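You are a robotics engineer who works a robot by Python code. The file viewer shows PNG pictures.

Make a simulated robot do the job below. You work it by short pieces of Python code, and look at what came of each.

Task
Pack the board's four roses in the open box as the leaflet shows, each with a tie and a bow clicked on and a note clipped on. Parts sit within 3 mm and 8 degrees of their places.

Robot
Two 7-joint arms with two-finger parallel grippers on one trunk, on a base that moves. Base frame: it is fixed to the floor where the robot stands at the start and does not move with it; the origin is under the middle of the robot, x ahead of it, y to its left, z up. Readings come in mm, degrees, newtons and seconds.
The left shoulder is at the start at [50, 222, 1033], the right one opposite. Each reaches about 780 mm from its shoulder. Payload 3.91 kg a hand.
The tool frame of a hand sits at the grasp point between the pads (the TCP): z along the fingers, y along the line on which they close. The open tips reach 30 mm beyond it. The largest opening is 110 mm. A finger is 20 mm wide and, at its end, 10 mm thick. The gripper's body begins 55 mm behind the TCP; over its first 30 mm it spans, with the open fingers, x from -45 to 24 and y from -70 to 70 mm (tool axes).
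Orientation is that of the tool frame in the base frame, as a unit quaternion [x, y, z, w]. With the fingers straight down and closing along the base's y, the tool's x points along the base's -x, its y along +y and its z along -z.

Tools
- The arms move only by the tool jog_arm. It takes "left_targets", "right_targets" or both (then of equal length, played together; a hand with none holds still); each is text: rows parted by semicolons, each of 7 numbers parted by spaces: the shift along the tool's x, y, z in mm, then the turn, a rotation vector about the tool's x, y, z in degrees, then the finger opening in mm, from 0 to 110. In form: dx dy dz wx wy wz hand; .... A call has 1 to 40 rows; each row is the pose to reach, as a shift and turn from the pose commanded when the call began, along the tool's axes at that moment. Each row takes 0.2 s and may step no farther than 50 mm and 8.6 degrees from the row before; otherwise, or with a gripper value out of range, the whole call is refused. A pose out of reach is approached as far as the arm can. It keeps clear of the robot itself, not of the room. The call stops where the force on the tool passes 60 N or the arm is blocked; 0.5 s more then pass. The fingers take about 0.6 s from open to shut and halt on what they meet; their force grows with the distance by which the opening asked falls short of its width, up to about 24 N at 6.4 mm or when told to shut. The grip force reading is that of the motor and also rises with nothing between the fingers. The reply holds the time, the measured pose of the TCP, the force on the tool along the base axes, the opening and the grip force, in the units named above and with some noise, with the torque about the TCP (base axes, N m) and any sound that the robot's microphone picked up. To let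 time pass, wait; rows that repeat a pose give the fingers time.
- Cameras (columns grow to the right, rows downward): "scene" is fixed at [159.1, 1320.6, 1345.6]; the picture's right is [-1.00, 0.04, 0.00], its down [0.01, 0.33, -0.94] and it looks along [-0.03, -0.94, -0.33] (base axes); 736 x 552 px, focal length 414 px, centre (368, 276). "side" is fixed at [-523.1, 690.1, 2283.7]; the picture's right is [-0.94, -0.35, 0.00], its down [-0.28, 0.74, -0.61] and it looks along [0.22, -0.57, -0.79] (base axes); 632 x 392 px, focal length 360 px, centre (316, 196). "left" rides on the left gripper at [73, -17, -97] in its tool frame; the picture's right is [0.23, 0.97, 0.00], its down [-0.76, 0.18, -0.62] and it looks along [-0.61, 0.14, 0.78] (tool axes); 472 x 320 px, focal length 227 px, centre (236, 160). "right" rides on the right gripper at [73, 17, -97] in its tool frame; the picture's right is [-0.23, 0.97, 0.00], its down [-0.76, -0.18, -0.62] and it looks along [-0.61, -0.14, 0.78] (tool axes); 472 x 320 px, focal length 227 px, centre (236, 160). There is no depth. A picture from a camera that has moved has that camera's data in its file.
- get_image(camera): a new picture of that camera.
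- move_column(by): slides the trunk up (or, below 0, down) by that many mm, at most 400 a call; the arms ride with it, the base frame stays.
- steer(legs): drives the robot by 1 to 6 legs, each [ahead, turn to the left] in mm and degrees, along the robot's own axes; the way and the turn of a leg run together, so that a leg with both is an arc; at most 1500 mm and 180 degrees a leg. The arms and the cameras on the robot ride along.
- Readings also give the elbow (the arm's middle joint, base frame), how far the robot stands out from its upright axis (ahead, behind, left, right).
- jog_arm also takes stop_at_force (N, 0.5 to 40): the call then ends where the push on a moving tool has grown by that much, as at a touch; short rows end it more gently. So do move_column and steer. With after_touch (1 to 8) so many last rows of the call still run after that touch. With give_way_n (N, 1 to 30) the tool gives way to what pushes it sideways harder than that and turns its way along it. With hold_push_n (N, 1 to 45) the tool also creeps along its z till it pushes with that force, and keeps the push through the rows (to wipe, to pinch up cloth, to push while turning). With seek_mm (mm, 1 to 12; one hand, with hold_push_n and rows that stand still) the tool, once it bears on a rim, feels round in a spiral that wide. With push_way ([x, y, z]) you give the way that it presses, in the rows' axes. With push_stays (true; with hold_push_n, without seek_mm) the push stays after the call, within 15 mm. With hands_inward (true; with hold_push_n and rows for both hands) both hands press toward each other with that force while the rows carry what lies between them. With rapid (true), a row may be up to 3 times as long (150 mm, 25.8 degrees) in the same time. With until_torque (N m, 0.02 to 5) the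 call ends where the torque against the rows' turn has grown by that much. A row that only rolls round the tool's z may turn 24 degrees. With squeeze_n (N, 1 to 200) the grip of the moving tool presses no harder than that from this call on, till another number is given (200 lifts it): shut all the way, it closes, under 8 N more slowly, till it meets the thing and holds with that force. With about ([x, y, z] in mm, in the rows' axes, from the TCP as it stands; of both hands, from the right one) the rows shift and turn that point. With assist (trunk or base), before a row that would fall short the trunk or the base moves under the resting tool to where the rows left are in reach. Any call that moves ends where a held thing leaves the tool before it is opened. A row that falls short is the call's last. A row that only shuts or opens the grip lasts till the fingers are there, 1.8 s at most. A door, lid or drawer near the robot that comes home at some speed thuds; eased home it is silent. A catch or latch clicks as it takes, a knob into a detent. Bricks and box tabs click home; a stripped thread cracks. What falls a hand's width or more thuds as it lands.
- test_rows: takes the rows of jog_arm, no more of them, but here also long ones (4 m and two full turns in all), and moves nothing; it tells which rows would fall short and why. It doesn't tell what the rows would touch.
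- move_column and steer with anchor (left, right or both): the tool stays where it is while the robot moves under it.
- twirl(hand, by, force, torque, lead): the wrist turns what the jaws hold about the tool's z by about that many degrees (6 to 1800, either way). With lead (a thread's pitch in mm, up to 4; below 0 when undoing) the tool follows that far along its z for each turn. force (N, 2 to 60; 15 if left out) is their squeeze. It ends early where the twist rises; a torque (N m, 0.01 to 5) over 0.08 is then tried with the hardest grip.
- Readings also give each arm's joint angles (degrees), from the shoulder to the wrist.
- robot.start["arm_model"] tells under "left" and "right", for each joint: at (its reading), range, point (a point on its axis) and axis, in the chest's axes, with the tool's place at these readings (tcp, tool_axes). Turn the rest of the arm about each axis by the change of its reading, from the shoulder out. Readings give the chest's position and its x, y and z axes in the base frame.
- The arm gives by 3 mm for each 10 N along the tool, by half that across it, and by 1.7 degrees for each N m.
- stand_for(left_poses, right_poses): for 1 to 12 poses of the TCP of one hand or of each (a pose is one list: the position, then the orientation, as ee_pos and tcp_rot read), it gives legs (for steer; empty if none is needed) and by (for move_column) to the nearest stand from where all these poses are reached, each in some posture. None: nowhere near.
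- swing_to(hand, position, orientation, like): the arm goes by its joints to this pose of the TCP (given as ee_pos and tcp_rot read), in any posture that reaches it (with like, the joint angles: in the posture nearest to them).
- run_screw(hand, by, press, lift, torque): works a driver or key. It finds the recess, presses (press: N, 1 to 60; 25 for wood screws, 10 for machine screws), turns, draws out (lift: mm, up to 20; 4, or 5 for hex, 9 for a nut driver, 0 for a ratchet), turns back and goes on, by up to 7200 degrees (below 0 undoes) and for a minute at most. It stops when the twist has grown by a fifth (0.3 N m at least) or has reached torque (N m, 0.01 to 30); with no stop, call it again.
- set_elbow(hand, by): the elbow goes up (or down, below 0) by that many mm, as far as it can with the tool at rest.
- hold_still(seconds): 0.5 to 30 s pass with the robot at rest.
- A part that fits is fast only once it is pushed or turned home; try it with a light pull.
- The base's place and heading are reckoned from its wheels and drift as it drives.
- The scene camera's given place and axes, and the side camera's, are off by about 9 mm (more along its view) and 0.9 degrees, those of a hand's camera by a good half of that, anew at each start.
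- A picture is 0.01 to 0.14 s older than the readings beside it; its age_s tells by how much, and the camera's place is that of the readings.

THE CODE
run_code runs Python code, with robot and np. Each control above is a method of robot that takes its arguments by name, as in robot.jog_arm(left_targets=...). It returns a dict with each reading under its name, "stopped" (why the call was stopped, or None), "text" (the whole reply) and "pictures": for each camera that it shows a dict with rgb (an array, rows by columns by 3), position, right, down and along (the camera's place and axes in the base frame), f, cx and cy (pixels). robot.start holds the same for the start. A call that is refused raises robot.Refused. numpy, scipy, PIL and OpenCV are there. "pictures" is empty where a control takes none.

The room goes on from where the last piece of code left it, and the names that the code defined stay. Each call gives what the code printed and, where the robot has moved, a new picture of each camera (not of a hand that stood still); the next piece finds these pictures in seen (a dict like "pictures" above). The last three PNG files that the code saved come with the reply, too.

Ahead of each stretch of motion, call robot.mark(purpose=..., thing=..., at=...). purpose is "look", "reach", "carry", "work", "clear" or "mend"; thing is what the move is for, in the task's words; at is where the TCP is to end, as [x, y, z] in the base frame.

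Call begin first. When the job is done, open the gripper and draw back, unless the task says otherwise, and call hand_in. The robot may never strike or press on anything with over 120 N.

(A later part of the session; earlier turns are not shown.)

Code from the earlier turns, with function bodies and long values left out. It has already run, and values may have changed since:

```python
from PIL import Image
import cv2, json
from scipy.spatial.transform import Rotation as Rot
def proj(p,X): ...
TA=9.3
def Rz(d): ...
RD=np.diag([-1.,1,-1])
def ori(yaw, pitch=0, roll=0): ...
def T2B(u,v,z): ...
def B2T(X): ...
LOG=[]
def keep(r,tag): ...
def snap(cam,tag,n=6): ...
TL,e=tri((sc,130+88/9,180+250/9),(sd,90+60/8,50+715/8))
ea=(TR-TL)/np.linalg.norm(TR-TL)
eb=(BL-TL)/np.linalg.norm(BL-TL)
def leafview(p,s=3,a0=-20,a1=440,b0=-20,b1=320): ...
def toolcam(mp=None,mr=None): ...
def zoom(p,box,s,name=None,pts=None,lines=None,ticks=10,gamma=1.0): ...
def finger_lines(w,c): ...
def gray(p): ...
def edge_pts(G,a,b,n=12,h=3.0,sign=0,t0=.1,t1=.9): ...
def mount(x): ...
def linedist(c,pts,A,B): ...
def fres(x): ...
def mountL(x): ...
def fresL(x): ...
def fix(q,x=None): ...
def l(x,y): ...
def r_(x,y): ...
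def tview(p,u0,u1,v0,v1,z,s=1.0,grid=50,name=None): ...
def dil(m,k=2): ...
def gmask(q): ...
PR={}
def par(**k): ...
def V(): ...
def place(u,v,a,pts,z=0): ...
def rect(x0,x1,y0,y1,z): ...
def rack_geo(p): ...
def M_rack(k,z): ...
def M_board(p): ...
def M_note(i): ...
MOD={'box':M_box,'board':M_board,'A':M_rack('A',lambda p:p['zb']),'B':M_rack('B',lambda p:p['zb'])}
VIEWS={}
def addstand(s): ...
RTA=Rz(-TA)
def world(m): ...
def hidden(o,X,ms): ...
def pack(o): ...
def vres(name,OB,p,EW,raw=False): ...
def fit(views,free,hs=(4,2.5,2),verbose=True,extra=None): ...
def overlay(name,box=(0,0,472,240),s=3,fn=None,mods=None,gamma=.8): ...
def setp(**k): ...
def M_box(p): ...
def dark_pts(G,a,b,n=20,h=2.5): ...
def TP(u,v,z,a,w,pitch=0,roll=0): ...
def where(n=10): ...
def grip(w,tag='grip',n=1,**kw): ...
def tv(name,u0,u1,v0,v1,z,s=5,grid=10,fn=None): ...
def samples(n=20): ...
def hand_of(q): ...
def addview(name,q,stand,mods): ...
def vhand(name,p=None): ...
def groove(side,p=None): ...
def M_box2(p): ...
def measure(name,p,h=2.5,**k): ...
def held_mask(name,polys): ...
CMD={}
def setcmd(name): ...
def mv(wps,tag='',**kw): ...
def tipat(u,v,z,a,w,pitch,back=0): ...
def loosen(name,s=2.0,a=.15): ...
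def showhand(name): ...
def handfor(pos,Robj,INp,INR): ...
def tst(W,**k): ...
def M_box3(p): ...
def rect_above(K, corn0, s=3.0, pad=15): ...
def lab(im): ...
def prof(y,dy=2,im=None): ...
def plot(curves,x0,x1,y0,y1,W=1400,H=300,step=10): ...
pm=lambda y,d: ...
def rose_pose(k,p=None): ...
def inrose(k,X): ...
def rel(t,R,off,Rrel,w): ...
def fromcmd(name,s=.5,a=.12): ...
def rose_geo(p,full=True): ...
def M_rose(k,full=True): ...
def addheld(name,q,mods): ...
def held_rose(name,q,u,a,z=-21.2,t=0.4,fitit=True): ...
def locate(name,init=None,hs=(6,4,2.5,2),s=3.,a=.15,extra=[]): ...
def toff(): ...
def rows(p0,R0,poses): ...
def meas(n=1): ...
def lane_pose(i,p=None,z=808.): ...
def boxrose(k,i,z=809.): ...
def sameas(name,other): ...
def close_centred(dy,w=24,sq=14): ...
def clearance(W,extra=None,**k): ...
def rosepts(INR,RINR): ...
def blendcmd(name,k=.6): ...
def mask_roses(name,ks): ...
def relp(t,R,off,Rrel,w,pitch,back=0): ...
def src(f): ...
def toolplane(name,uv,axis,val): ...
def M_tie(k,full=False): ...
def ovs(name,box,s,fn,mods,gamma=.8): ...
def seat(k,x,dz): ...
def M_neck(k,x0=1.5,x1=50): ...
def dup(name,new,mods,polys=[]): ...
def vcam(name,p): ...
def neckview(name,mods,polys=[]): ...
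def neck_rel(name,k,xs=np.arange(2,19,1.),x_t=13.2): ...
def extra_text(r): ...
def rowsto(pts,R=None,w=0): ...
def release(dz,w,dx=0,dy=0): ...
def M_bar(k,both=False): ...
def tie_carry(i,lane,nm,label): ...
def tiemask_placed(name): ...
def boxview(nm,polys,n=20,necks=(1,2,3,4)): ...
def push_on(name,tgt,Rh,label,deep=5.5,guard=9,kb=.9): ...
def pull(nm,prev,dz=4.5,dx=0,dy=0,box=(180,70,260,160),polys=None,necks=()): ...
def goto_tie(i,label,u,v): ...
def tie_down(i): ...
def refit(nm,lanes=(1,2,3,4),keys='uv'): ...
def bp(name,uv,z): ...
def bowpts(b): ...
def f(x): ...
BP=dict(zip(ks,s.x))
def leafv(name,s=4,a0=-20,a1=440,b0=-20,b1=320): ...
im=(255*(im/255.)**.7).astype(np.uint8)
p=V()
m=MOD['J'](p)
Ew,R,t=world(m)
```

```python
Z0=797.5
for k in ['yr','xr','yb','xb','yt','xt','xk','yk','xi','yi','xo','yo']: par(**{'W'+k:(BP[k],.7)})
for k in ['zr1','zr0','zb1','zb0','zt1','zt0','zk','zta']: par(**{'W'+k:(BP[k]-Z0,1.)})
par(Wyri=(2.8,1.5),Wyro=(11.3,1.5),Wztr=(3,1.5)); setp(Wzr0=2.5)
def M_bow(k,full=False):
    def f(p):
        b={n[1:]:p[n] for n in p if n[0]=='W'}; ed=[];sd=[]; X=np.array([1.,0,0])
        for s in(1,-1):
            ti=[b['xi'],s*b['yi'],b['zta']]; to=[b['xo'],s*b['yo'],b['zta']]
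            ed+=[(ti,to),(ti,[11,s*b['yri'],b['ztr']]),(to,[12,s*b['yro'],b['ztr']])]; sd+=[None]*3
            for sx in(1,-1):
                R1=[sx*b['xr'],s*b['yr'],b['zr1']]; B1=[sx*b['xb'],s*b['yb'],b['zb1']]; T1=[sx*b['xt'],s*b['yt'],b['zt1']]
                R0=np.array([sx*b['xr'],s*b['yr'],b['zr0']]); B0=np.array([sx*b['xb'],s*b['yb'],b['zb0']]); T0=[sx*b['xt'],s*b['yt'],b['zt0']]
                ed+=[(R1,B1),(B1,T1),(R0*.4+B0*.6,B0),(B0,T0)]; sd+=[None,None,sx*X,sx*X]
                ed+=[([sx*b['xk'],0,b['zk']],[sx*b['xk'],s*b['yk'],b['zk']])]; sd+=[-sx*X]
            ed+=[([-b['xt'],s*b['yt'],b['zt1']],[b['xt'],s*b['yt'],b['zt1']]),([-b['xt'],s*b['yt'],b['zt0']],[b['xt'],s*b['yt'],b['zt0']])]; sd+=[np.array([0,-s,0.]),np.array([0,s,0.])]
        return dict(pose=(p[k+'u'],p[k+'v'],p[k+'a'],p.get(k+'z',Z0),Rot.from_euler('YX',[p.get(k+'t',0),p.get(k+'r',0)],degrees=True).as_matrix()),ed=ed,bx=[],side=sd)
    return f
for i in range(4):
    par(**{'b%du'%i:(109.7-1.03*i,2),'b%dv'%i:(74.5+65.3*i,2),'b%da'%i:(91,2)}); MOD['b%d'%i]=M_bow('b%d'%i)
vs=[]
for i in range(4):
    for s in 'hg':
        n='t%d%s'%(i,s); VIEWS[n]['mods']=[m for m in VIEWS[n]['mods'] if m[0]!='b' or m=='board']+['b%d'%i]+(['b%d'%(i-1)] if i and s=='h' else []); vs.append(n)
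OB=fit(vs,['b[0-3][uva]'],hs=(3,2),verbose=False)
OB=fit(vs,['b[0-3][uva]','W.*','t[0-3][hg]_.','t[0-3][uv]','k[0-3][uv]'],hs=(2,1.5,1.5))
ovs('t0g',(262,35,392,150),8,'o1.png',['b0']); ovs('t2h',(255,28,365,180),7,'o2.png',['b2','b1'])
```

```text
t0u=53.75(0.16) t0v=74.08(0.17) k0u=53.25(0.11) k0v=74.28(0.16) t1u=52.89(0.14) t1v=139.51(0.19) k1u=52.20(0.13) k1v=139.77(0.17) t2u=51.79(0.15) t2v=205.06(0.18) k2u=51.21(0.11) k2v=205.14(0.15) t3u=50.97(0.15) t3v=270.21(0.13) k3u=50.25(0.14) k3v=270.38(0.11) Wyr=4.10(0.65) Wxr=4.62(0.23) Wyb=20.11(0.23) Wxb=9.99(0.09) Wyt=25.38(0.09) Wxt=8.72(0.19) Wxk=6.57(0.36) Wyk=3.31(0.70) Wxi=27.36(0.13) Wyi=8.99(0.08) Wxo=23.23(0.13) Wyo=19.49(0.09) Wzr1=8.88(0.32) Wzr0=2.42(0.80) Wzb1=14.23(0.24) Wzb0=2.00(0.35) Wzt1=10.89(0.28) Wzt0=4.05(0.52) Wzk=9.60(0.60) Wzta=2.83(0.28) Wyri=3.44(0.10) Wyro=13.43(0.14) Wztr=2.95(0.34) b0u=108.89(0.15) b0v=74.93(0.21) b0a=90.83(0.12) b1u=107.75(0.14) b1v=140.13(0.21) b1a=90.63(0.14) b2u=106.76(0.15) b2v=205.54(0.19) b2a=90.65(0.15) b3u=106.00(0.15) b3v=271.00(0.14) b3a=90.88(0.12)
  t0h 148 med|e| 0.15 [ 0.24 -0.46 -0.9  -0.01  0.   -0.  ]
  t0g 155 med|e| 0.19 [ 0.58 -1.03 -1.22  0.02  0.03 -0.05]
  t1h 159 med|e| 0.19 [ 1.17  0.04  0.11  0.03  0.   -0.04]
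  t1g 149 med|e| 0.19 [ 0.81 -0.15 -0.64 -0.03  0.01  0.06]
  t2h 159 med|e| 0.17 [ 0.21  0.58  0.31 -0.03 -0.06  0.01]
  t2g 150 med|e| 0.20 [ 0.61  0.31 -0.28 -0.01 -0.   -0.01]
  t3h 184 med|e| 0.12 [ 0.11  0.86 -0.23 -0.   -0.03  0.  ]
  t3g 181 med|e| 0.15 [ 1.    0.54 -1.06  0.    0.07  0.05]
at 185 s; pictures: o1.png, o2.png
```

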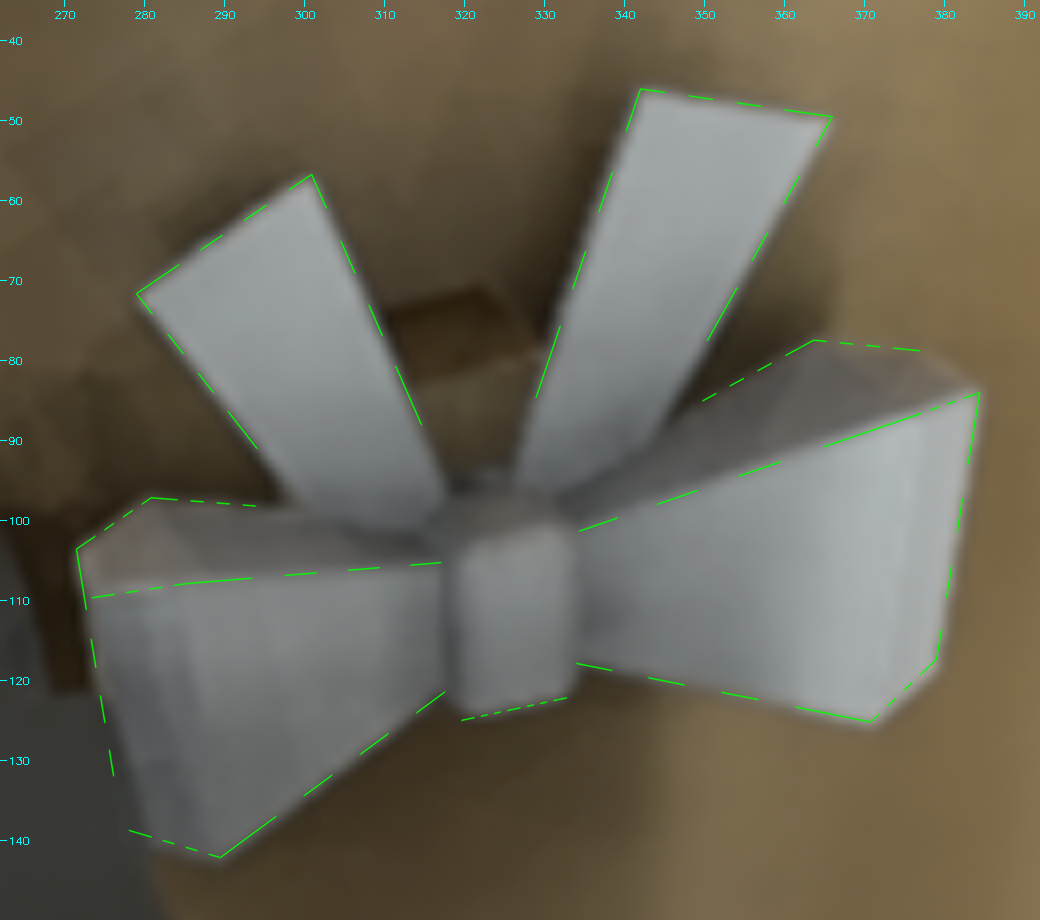

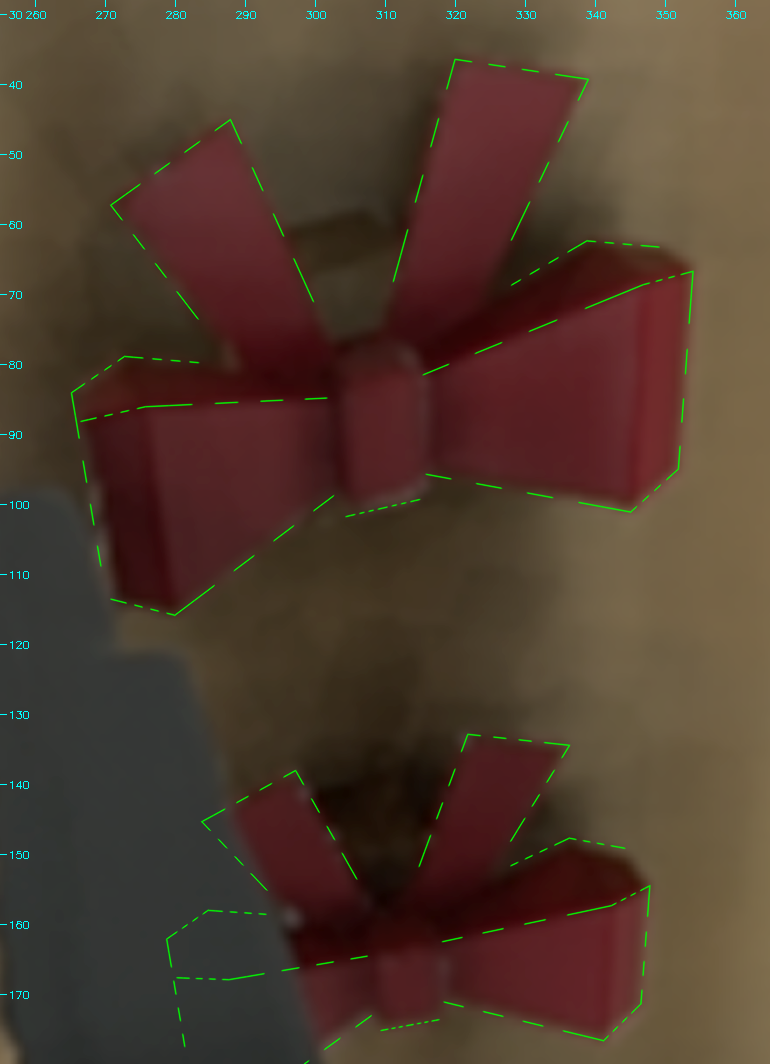

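```python
BZ=32.0
def goto_bow(i,label,W0):
    p=V(); u,v,a=p['b%du'%i],p['b%dv'%i],p['b%da'%i]-180
    W=W0+[TP(u+2,v-3,895,a,62),TP(u,v,Z0+BZ+22,a,62)]
    assert clearance(W)>10 and tst(W,rad=40)
    robot.mark(purpose='reach',thing=label,at=[float(x) for x in T2B(u,v,Z0+BZ)])
    r=mv(W,'to bow',rad=40); nm='b%dh'%i
    q=snap('right',nm,16); addview(nm,q,'s3',['board','b%d'%i,'k%dE'%i]); loosen(nm,1.5,.1)
    fit([nm],[nm+'_.'],hs=(4,2.5,1.5,1.5)); showhand(nm)
    ovs(nm,(100,20,320,190),5,'o1.png',['b%d'%i,'k%dE'%i])
blendcmd('a4o',.8); here=B2T(CMD['p'])
goto_bow(0,'first white bow',[TP(here[0],here[1],895,-90,30),TP(140,-170,905,-90,50)])
```

```text
18 every row is in reach
to bow | stopped: None | t 189.2
  R [492.5, 153.4, 850.4] [0.642, 0.767, -0.002, 0.001] F [0.7, 1.0, 0.4] T [-0.01, 0.0, -0.03] w 62.3 g 0.0 q [82.8, 38.7, -89.7, 108.7, -96.4, 88.0, 10.5]
   ["right joints allow a turn about the tool's z of: [160.0, -180.0]", 'stops so far: 1']
   at u,v,z [108.24  73.73 850.82] yaw -89.10 pitch 0.18 roll -0.19

  b0h 122 med|e| 0.14 [ 1.7   0.58  0.39  0.03  0.07 -0.04]
b0h hand [110.02  74.04 851.21] yaw -89.14 pitch 0.13 roll -0.25  cmd [108.89  74.93 851.5 ]
at 189 s; pictures: scene, right, side, o1.png
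```

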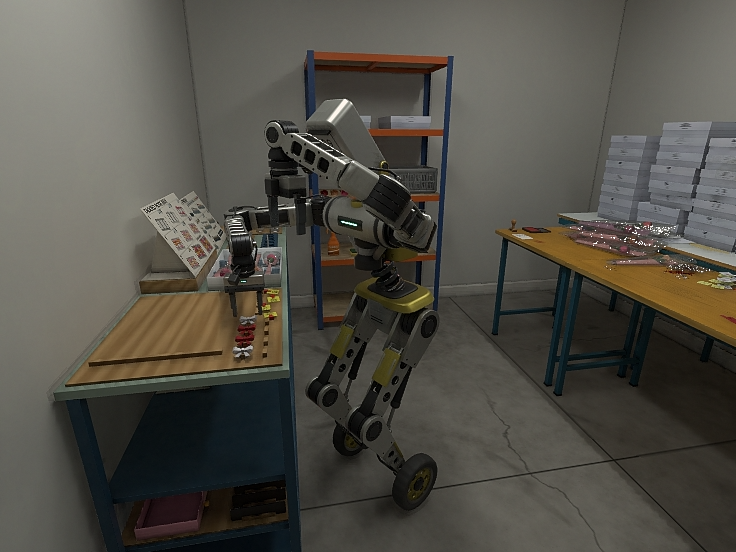

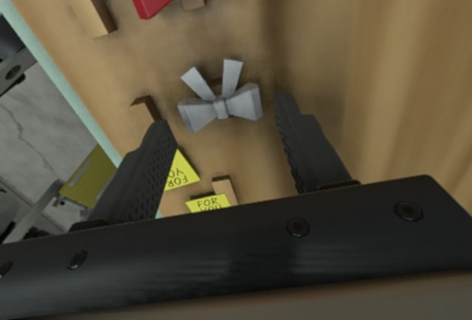

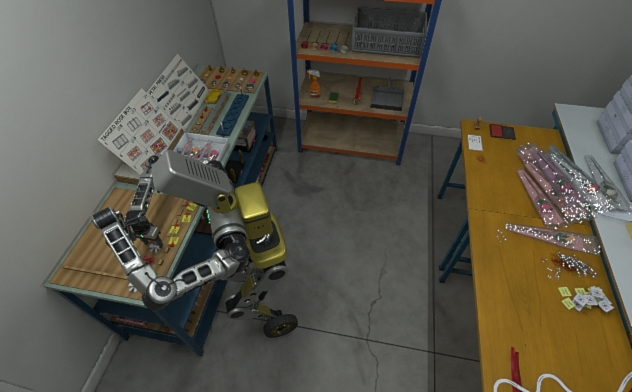

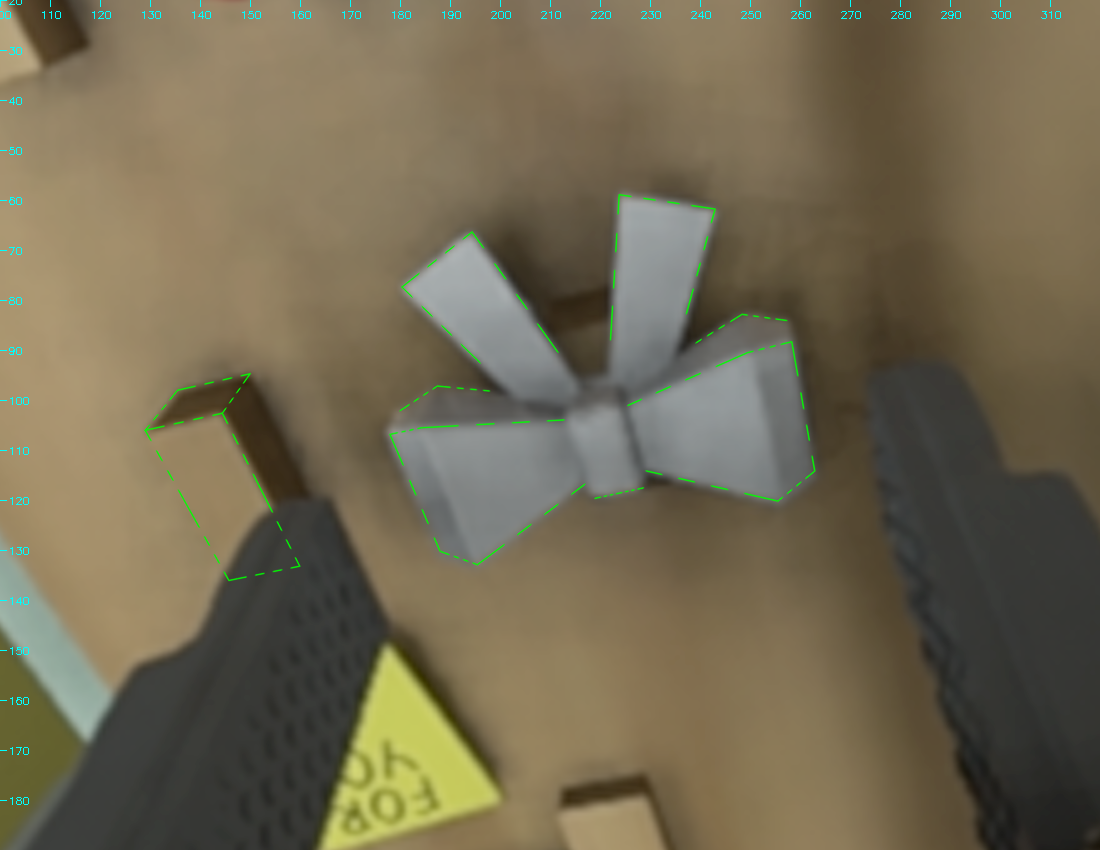

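```python
def bow_down(i):
    p=V(); nm='b%dh'%i; blendcmd(nm,.7); u,v,a=p['b%du'%i],p['b%dv'%i],p['b%da'%i]-180
    r=mv([TP(u+.3,v,Z0+BZ,a,59)],'down',vmax=12,amax=8); g='b%dg'%i
    q=snap('right',g,16); addview(g,q,'s3',VIEWS[nm]['mods']); loosen(g,1.5,.08)
    fit([nm,g],['b%d[uva]'%i,'b%d[hg]_.'%i],hs=(3,2,1.5,1.5)); hp_,R_=showhand(g); t,R=rose_pose('b%d'%i); o=R_.T@(t-hp_); print('bow in hand',o,Rot.from_matrix(RD@R_.T@R).as_euler('ZYX',degrees=True))
    ovs(g,(130,50,310,190),6,'o1.png',['b%d'%i]); return o
o=bow_down(0)
```

```text
down | stopped: None | t 190.2
  R [493.1, 155.0, 827.3] [0.642, 0.767, -0.002, 0.001] F [-0.5, -0.2, 0.6] T [0.01, 0.03, 0.02] w 59.2 g 0.1 q [80.5, 38.3, -91.0, 107.9, -99.0, 85.9, 10.4]
   ["right joints allow a turn about the tool's z of: [160.0, -180.0]", 'stops so far: 1']
   at u,v,z [108.46  75.24 828.55] yaw -89.07 pitch 0.18 roll -0.20
b0u=108.36(0.15) b0v=75.08(0.10) b0a=90.84(0.13)
  b0h 121 med|e| 0.11 [ 1.12  0.43 -0.18  0.03  0.02  0.01]
  b0g 127 med|e| 0.20 [ 0.39 -0.44 -0.05  0.01  0.04  0.01]
b0g hand [108.77  74.74 828.5 ] yaw -89.07 pitch 0.16 roll -0.24  cmd [109.19  74.93 829.5 ]
bow in hand [ 0.44 -0.28 31.  ] [179.9   -0.16  -0.24]
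at 190 s; pictures: scene, right, side, o1.png
```

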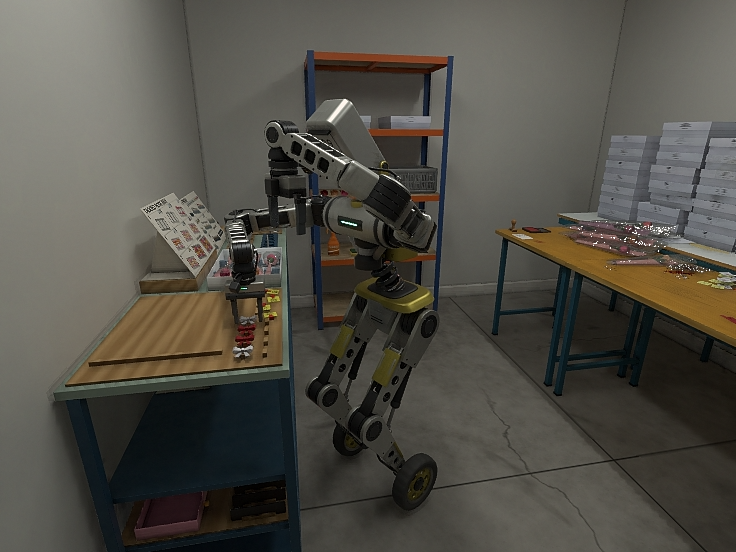

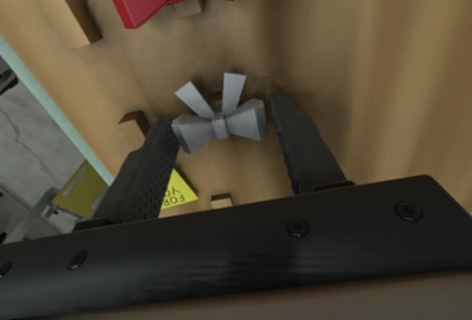

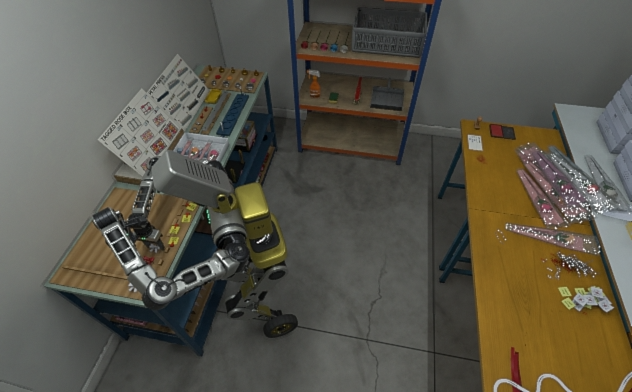

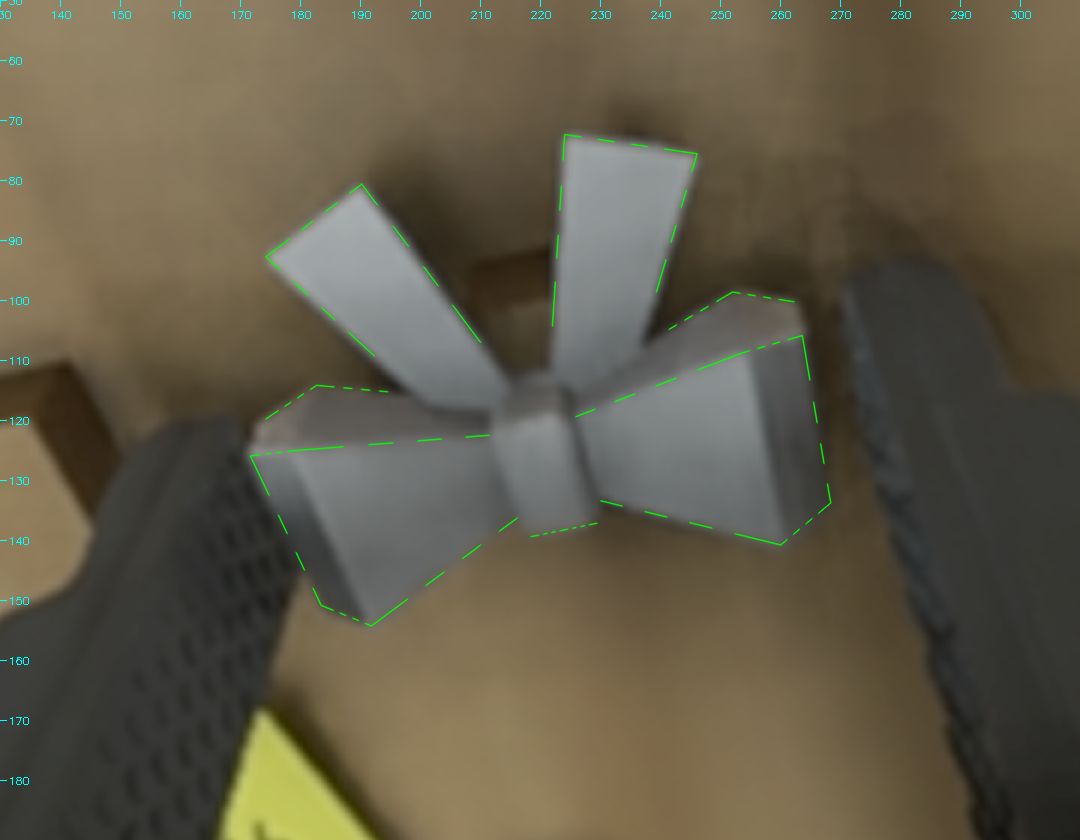

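```python
def held_bow(nm,q,o,free='uvazt'):
    par(Hu=(-o[0],1),Hv=(o[1],.7),Ha=(180,1.5),Hz=(-o[2],.5),Ht=(0,2.),Hr=(0,1)); MOD['H']=M_bow('H'); addheld(nm,q,['H'])
    fit([nm],['H[%s]'%free],hs=(2.5,1.5,1.5)); t,R=rose_pose('H'); return RD@t,RD@R
r=grip(0,'grip b0',n=1,squeeze_n=20)
q=snap('right','b0c',16); BIN,RBIN=held_bow('b0c',q,o,'uvaztr'); ovs('b0c',(130,50,310,190),6,'o1.png',['H']); print(BIN)
```

```text
grip b0 | stopped: None | t 191.1
  R [493.0, 155.0, 827.5] [0.642, 0.767, 0.002, 0.001] F [-0.1, 0.1, -0.1] T [0.0, 0.0, 0.01] w 48.9 g 18.6 q [80.5, 38.4, -91.1, 108.3, -99.5, 85.7, 10.7]
Hu=-0.37(0.17) Hv=-0.69(0.17) Ha=180.14(0.35) Hz=-30.97(0.28) Ht=1.01(0.73) Hr=0.28(0.74)
  b0c 64 med|e| 0.18 [0. 0. 0. 0. 0. 0.]
[ 0.37 -0.69 30.97]
at 191 s; pictures: scene, right, side, o1.png
```

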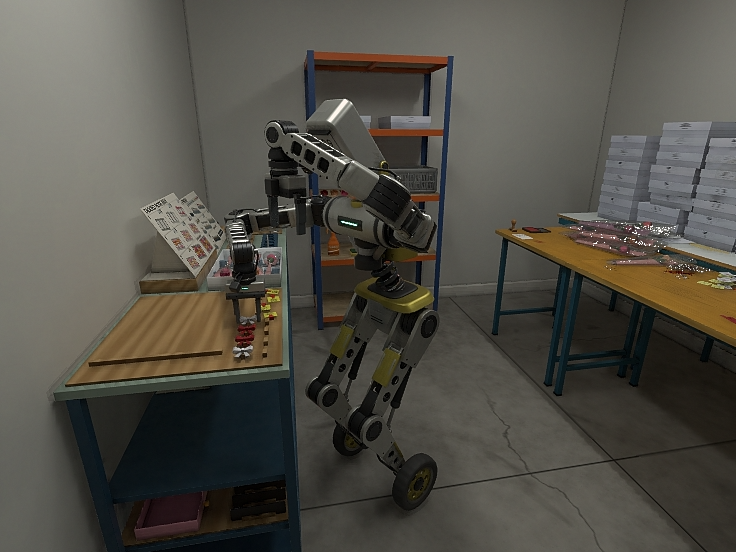

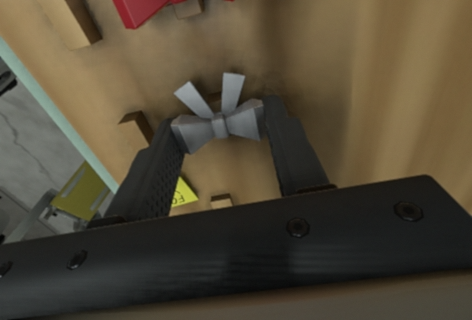

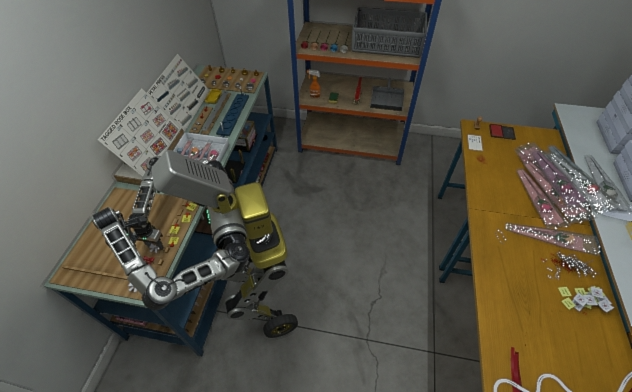

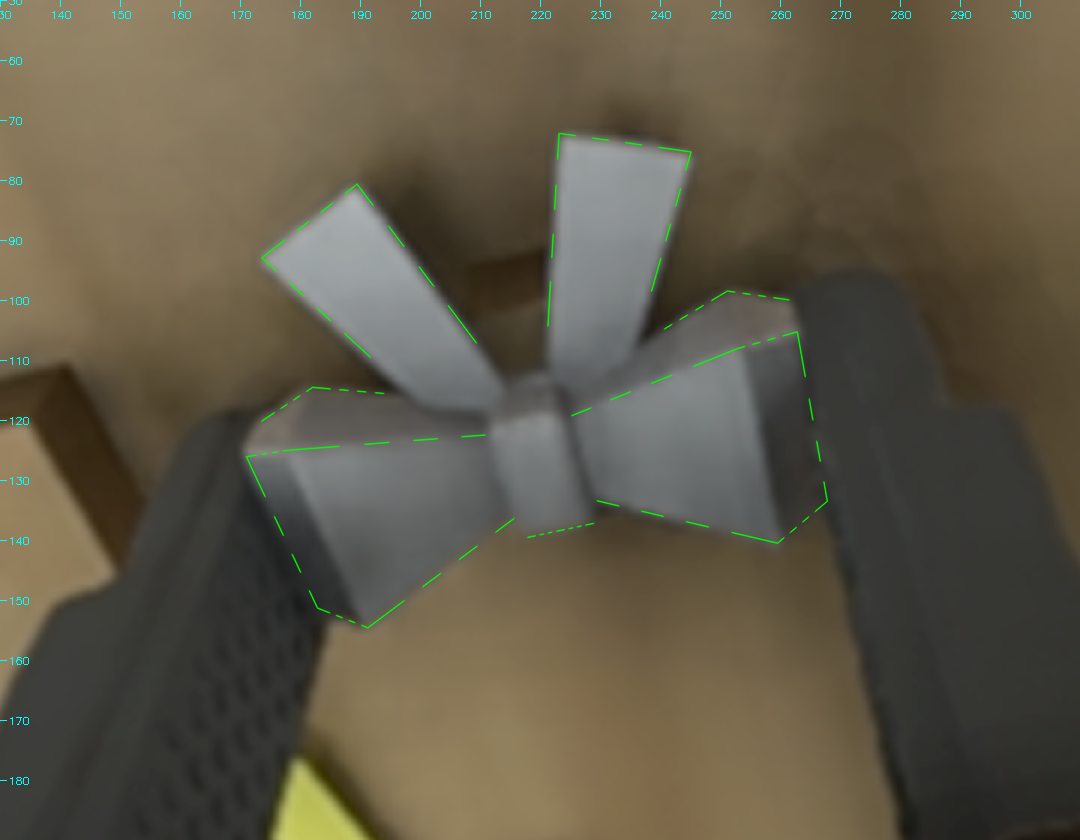

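```python
BOWMASK=[[(168,90),(190,76),(213,108),(220,108),(221,68),(249,72),(242,98),(268,95),(272,137),(262,145),(230,138),(228,142),(215,143),(192,159),(180,155),(166,122),(180,110),(190,111)]]
BX=39.6
def bow_target(lane,yaw):
    k='q%d'%lane; s_,a_=seat(k,BX,5.4); Rh=ori(TA+yaw); return s_-RTA@Rh@BIN,Rh
def bow_carry(lane,nm,label,yaw=-90,mid=None):
    here=B2T(CMD['p']); a0=np.degrees(np.arctan2(*(RTA@CMD['R']@RD.T)[[1,0],0])); tgt,Rh=bow_target(lane,yaw)
    W=[TP(here[0],here[1],880,a0,0)]+(mid or [TP(max(140,(here[0]+tgt[0])/2),-170,910,-90,0)])+[TP(tgt[0],tgt[1],910,yaw,0),TP(tgt[0],tgt[1],tgt[2]+23,yaw,0)]
    c_=clearance(W); print('clear',c_); assert c_>10 and tst(W,rad=35)
    robot.mark(purpose='carry',thing=label,at=[float(x) for x in T2B(*tgt)])
    r=mv(W,'carry',rad=35); q=boxview(nm,BOWMASK); fit([nm],[nm+'_.'],hs=(4,2.5,1.8,1.5)); showhand(nm)
    overlay(nm,(0,0,472,240),3,fn='o1.png',mods=['box','G','J','N1','N2','N3','N4']); return q
q=bow_carry(4,'c4h','first white bow')
BIN2,RB2=held_bow('c4t',q,BIN,'uva'); ovs('c4t',(130,20,310,190),6,'o2.png',['H'])
o=neck_rel('c4h','q4',np.arange(0,60,3.)); print(np.c_[o,o[:,1:].mean(1)].round(2).T)
```

```text
clear 162.41348873174485
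17 every row is in reach
carry | stopped: None | t 194.8
  R [531.9, -358.8, 868.0] [0.648, 0.762, 0.001, 0.0] F [-0.5, -0.2, 0.7] T [0.01, 0.01, 0.01] w 48.9 g 19.6 q [90.2, 138.8, -95.5, 119.9, -92.8, 85.4, -77.5]
   ["right joints allow a turn about the tool's z of: [250.0, -90.0]", 'stops so far: 1']
   at u,v,z [  64.57 -438.68  867.9 ] yaw -90.00 pitch -0.02 roll 0.11

  c4h 107 med|e| 0.28 [-0.34 -0.02  0.36  0.04 -0.01 -0.05]
c4h hand [  64.23 -438.64  868.25] yaw -90.05 pitch -0.06 roll 0.13  cmd [  66.12 -439.58  868.37]
Hu=-0.54(0.05) Hv=-0.75(0.09) Ha=180.18(0.19)
  c4t 63 med|e| 0.35 [0. 0. 0. 0. 0. 0.]
[[ 0.    3.    6.    9.   12.   15.   18.   21.   24.   27.   30.   33.   36.   39.   42.   45.   48.   51.   54.   57.  ]
 [  nan   nan   nan   nan   nan   nan   nan   nan   nan   nan   nan   nan   nan   nan   nan   nan   nan   nan   nan   nan]
 [  nan   nan   nan   nan   nan   nan   nan   nan   nan   nan   nan   nan   nan  5.52  4.91  4.83  5.22  4.88  4.89  5.01]
 [  nan   nan   nan   nan   nan   nan   nan   nan   nan   nan   nan   nan   nan   nan   nan   nan   nan   nan   nan   nan]]
at 195 s; pictures: scene, right, side, o1.png, o2.png
```

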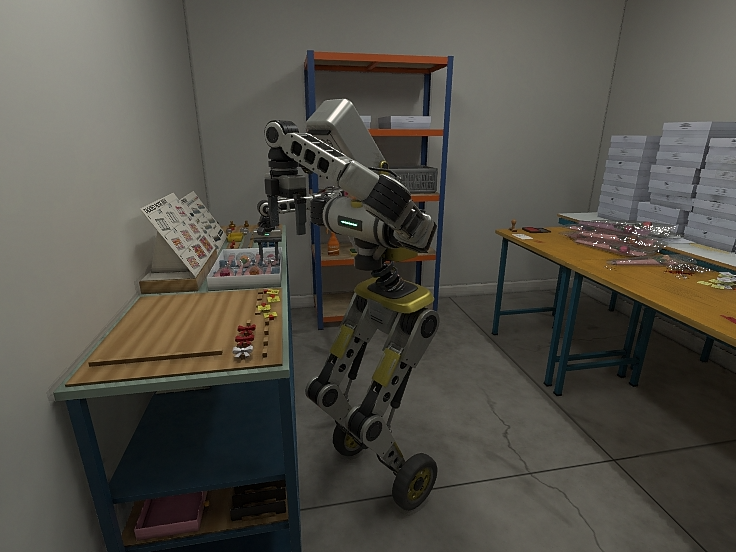

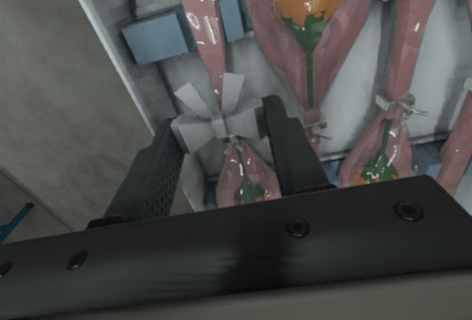

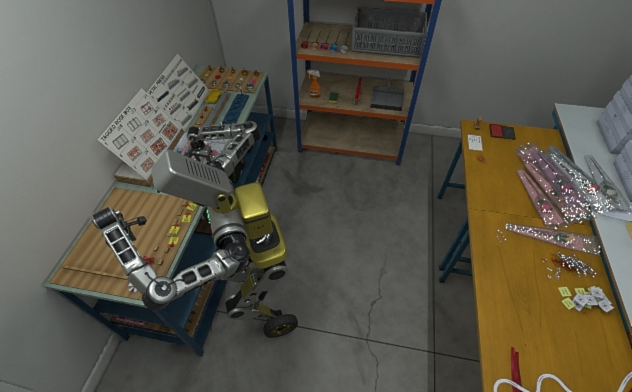

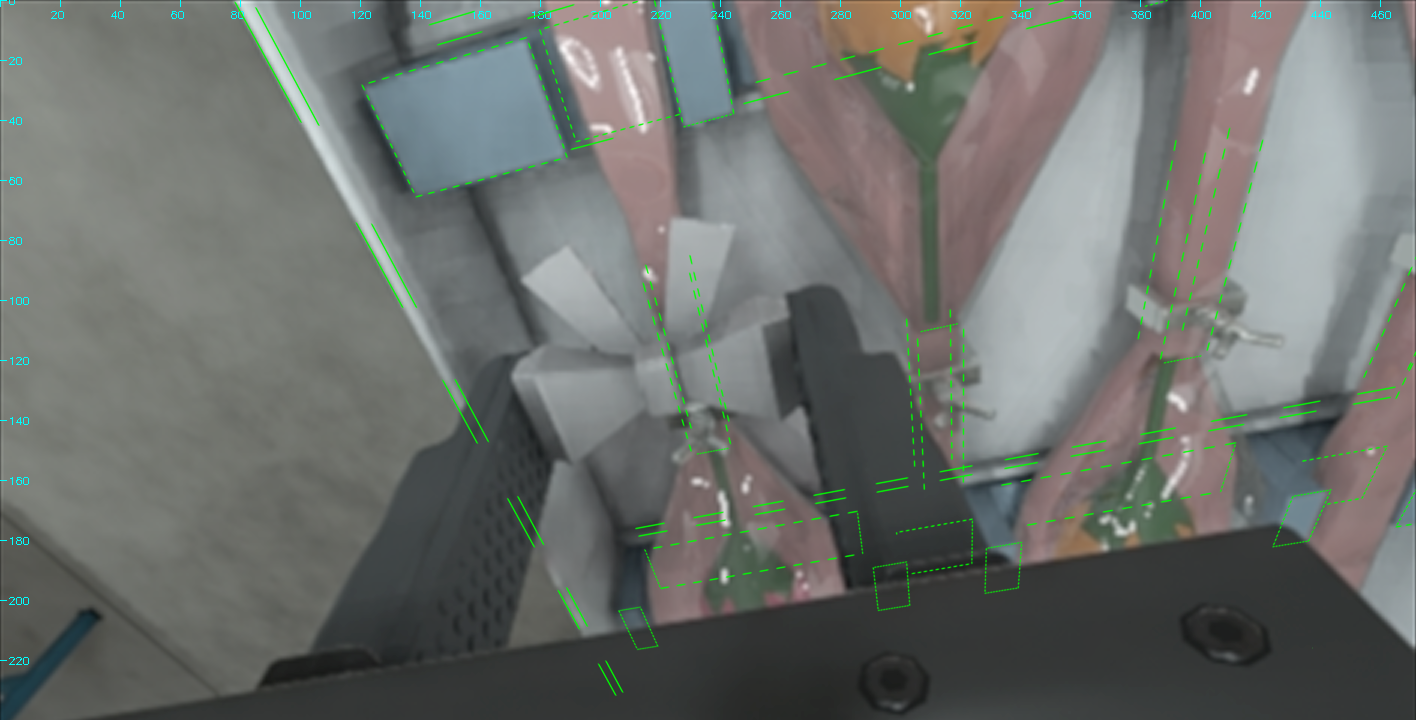

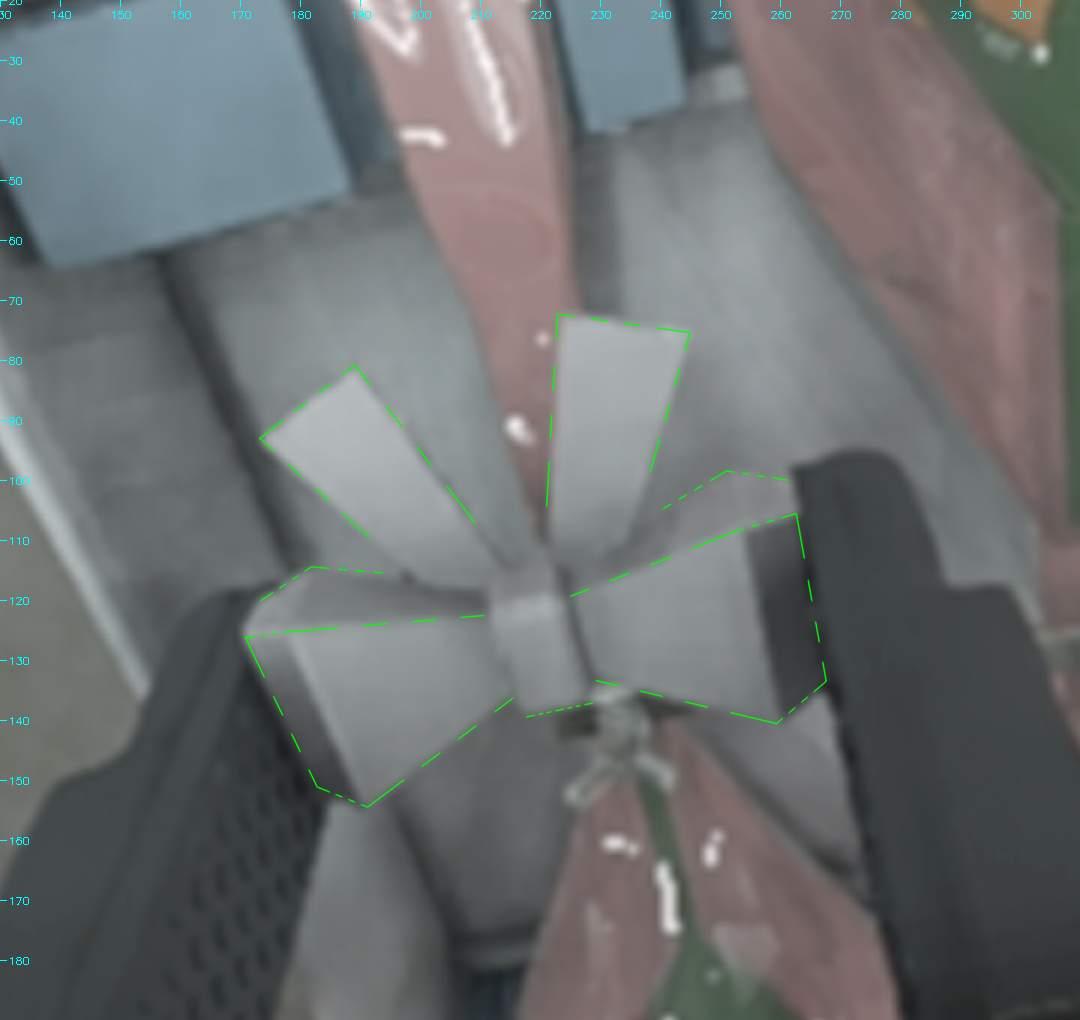

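```python
def sil(name,lane,xs,zs=(4.9,)*99):
    """centre of the pink stem's outline at the height of its axis, as u at each rose x"""
    p=V(); k='q%d'%lane; c=vcam(name,p); t=np.array([p[k+'u'],p[k+'v'],809.]); sgn=1 if lane in(2,4) else -1
    G=VIEWS[name]['G']; red=((G[...,0]-(G[...,1]+G[...,2])/2)/(G.mean(2)+10)).astype(np.float32); out=[]
    for x in xs:
        us=t[0]+np.arange(-16,16,.05); X=np.c_[us,np.full(len(us),t[1]+sgn*x),np.full(len(us),809.)]; uv=(proj(c,X)-.5).astype(np.float32)
        v=cv2.remap(red,uv[None,:,0],uv[None,:,1],cv2.INTER_LINEAR)[0]; hi=np.percentile(v,85); lo=np.percentile(v,10); on=np.where(v>(hi+lo)/2)[0]
        out.append([x,us[on[0]],us[on[-1]],(us[on[0]]+us[on[-1]])/2,us[on[-1]]-us[on[0]]])
    return np.array(out)
print(sil('c4h',4,np.arange(50,76,2.)).round(2)); print(sil('a4o',4,np.arange(22,76,6.)).round(2)); print(sil('a4h',4,np.arange(22,76,6.)).round(2))
ovs('c4h',(180,30,280,180),7,'o1.png',['N4'])
```

```text
[[50.   59.85 66.65 63.25  6.8 ]
 [52.   59.95 67.1  63.53  7.15]
 [54.   60.05 67.75 63.9   7.7 ]
 [56.   60.   68.5  64.25  8.5 ]
 [58.   60.1  69.55 64.83  9.45]
 [60.   60.2  71.85 66.03 11.65]
 [62.   60.1  71.95 66.03 11.85]
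 [64.   59.75 72.3  66.03 12.55]
 [66.   59.3  72.75 66.03 13.45]
 [68.   58.9  73.1  66.   14.2 ]
 [70.   58.45 73.55 66.   15.1 ]
 [72.   58.2  73.95 66.08 15.75]
 [74.   58.   74.15 66.08 16.15]]
[[22.   59.15 70.95 65.05 11.8 ]
 [28.   59.3  71.15 65.23 11.85]
 [34.   59.5  71.3  65.4  11.8 ]
 [40.   59.65 71.4  65.53 11.75]
 [46.   59.7  71.85 65.78 12.15]
 [52.   59.95 71.7  65.83 11.75]
 [58.   60.   71.8  65.9  11.8 ]
 [64.   59.55 72.4  65.98 12.85]
 [70.   58.35 73.75 66.05 15.4 ]]
[[22.   58.05 69.65 63.85 11.6 ]
 [28.   58.05 69.7  63.88 11.65]
 [34.   58.05 69.7  63.88 11.65]
 [40.   58.2  69.65 63.93 11.45]
 [46.   60.15 69.95 65.05  9.8 ]
 [52.   58.35 69.9  64.13 11.55]
 [58.   58.1  69.95 64.03 11.85]
 [64.   57.4  70.65 64.03 13.25]
 [70.   55.75 61.95 58.85  6.2 ]]
at 195 s; pictures: o1.png
```

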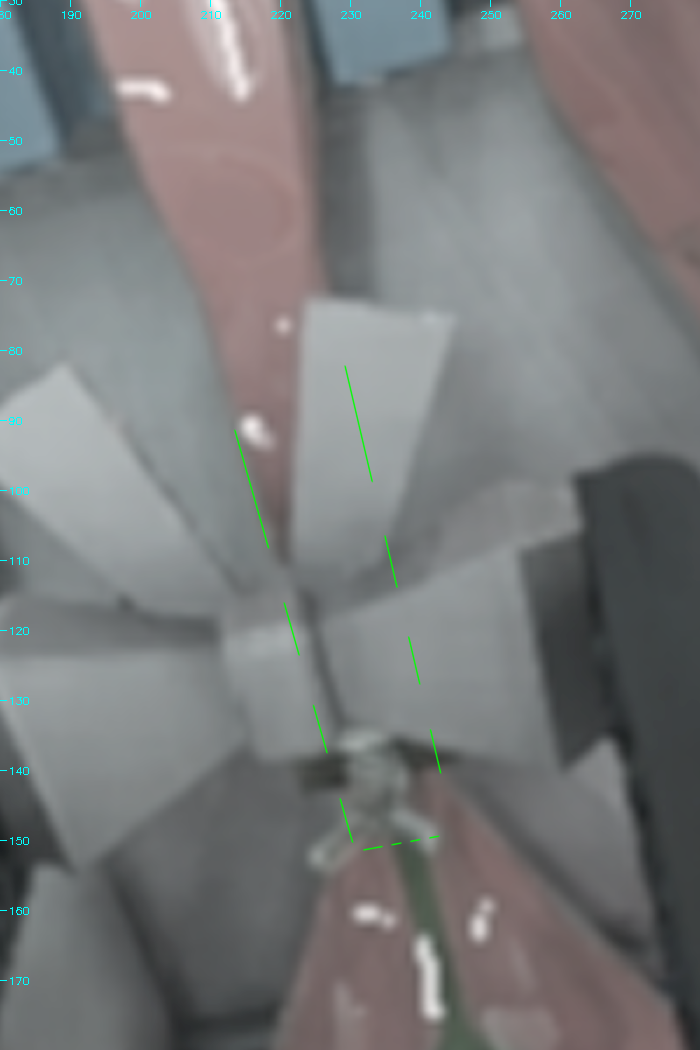

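```python
setp(q4u=64.65,q4a=88.72,q4v=-478.8); BIN=np.array([0.45,-0.7,31.0])
tgt,Rh=bow_target(4,-91.3); print(tgt)
r=push_on('c4h',tgt,Rh,'first white bow',deep=5.0,kb=.8)
q=boxview('c4p',BOWMASK); fit(['c4p'],['c4p_.'],hs=(4,2.5,1.8,1.5)); hp_,R_=showhand('c4p'); print('bow in rose',Rz(PR['q4a'][0]).T@(hp_+R_@BIN-rose_pose('q4')[0]))
ovs('c4p',(130,20,310,200),6,'o1.png',['N4'])
```

```text
[  66.22 -439.68  845.4 ]
press | stopped: stopped in row 13 (right hand): the force on the tool changed by as much as was asked; the commanded pose now lies on the row's line, as far along as the tool got | t 197.9
  R [536.2, -358.8, 845.4] [0.656, 0.755, 0.003, 0.0] F [-0.5, -0.2, 1.0] T [0.03, 0.01, 0.0] w 48.9 g 19.0 q [90.4, 137.9, -99.6, 118.8, -94.8, 81.8, -76.2]
['heard: snap', 'stops so far: 1', "stopped in row 13 (right hand): the force on the tool changed by as much as was asked; the commanded pose now lies on the row's line, as far along as the tool got"]
   at u,v,z [  67.79 -439.63  845.11] yaw -91.19 pitch -0.14 roll 0.21

  c4p 103 med|e| 0.15 [-1.28 -0.39  0.24 -0.02 -0.04 -0.1 ]
c4p hand [  66.47 -439.81  845.35] yaw -91.29 pitch -0.11 roll 0.25  cmd [  67.79 -439.63  845.11]
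bow in rose [39.53 -0.38  5.51]
at 198 s; pictures: scene, right, side, o1.png
```

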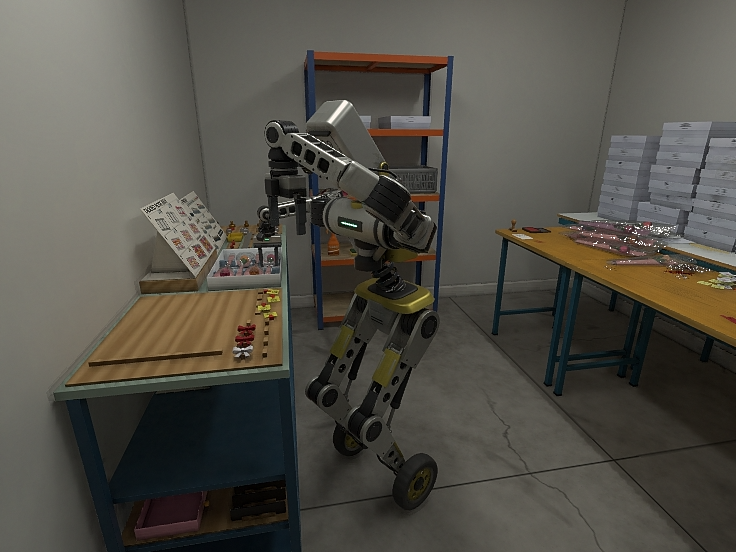

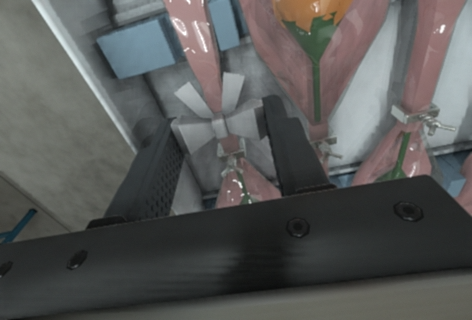

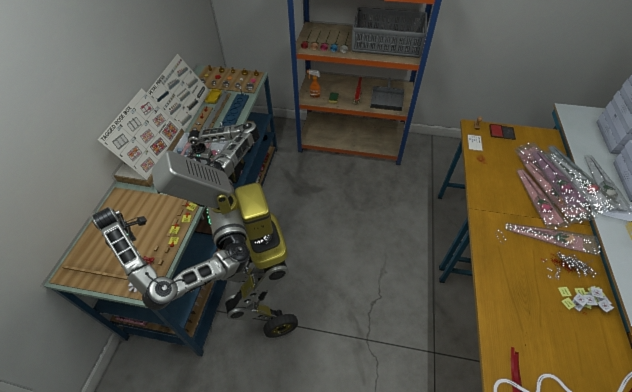

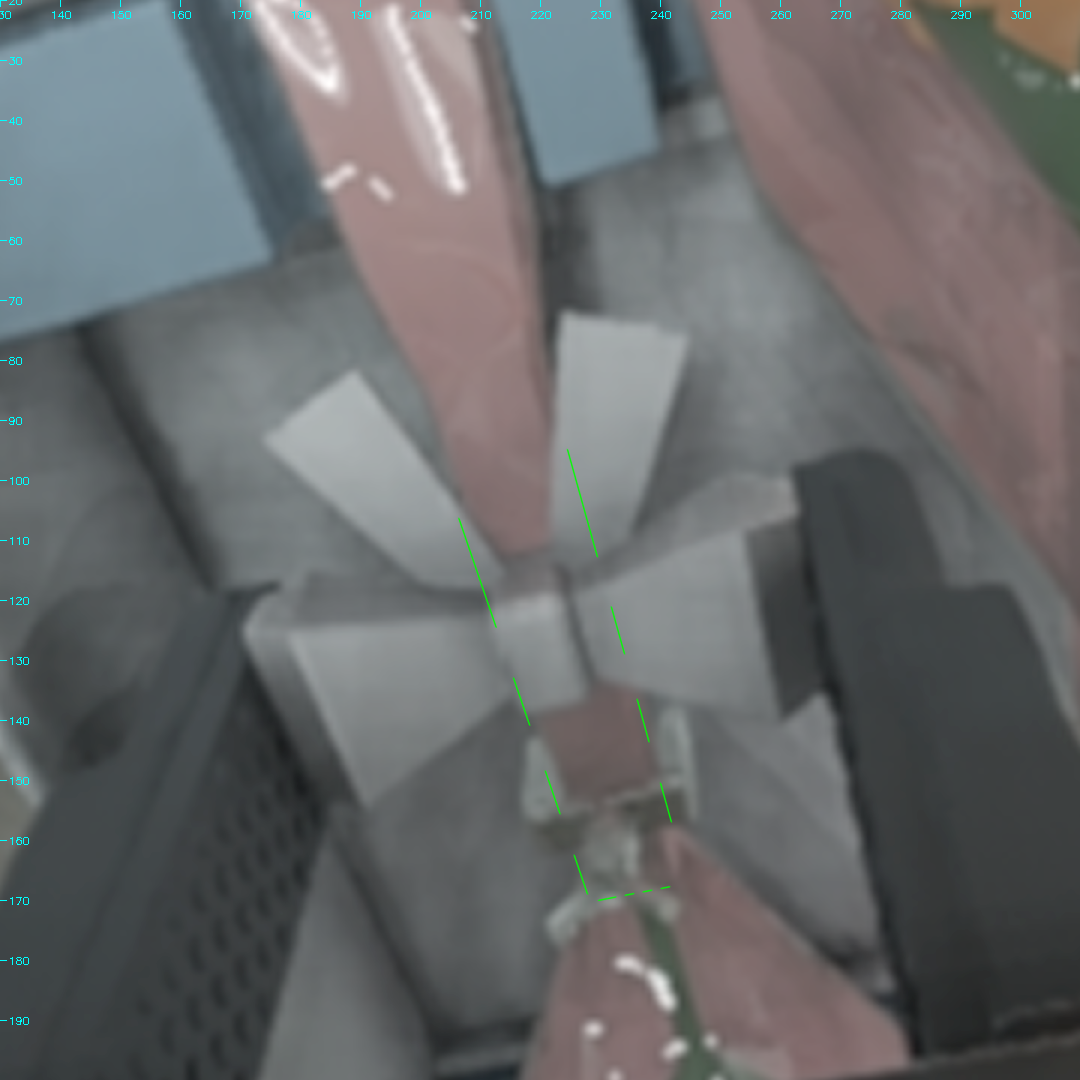

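```python
def pull2(nm,prev,dz=4.5,du=0,dv=0,da=0,box=(150,20,290,200),polys=None):
    p1=CMD['p']+Rz(TA)@[du,dv,dz]; R1=Rz(da)@CMD['R']
    r=robot.jog_arm(right_targets=rows(CMD['p'],CMD['R'],[(CMD['p']*.4+p1*.6,Rz(da/2)@CMD['R'],0),(p1,R1,0)])); CMD['p'],CMD['R']=p1,R1; keep(r,'pull'); extra_text(r)
    q=boxview(nm,BOWMASK if polys is None else polys,12); fit([nm],[nm+'_.'],hs=(4,2.5,1.8,1.5)); o=showhand(nm)
    s=700//(box[2]-box[0]); a=zoom(VIEWS[prev]['q'],box,s,None,gamma=.8); b=zoom(q,box,s,None,gamma=.8); Image.fromarray(np.hstack([a,b])).save('o1.png'); return o
pull2('c4u','c4p',du=-.9,da=1.2); print(sil('c4u',4,[20,22,24,62,66,70]).round(2))
```

```text
pull | stopped: None | t 198.5
  R [534.1, -358.7, 848.4] [0.65, 0.76, 0.002, 0.0] F [-0.2, 0.4, 0.5] T [0.01, 0.02, 0.0] w 48.9 g 18.7 q [90.2, 138.3, -98.9, 118.9, -94.3, 82.2, -77.5]
['stops so far: 1']

  c4u 121 med|e| 0.19 [-0.57 -0.53 -0.06 -0.01 -0.01 -0.11]
c4u hand [  65.03 -440.78  848.06] yaw -90.39 pitch -0.15 roll 0.20  cmd [  66.89 -439.63  849.61]
[[20.   58.35 70.05 64.2  11.7 ]
 [22.   62.15 69.95 66.05  7.8 ]
 [24.   48.65 72.8  60.73 24.15]
 [62.   57.5  70.7  64.1  13.2 ]
 [66.   56.65 71.55 64.1  14.9 ]
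 [70.   56.   72.2  64.1  16.2 ]]
at 199 s; pictures: scene, right, side, o1.png
```

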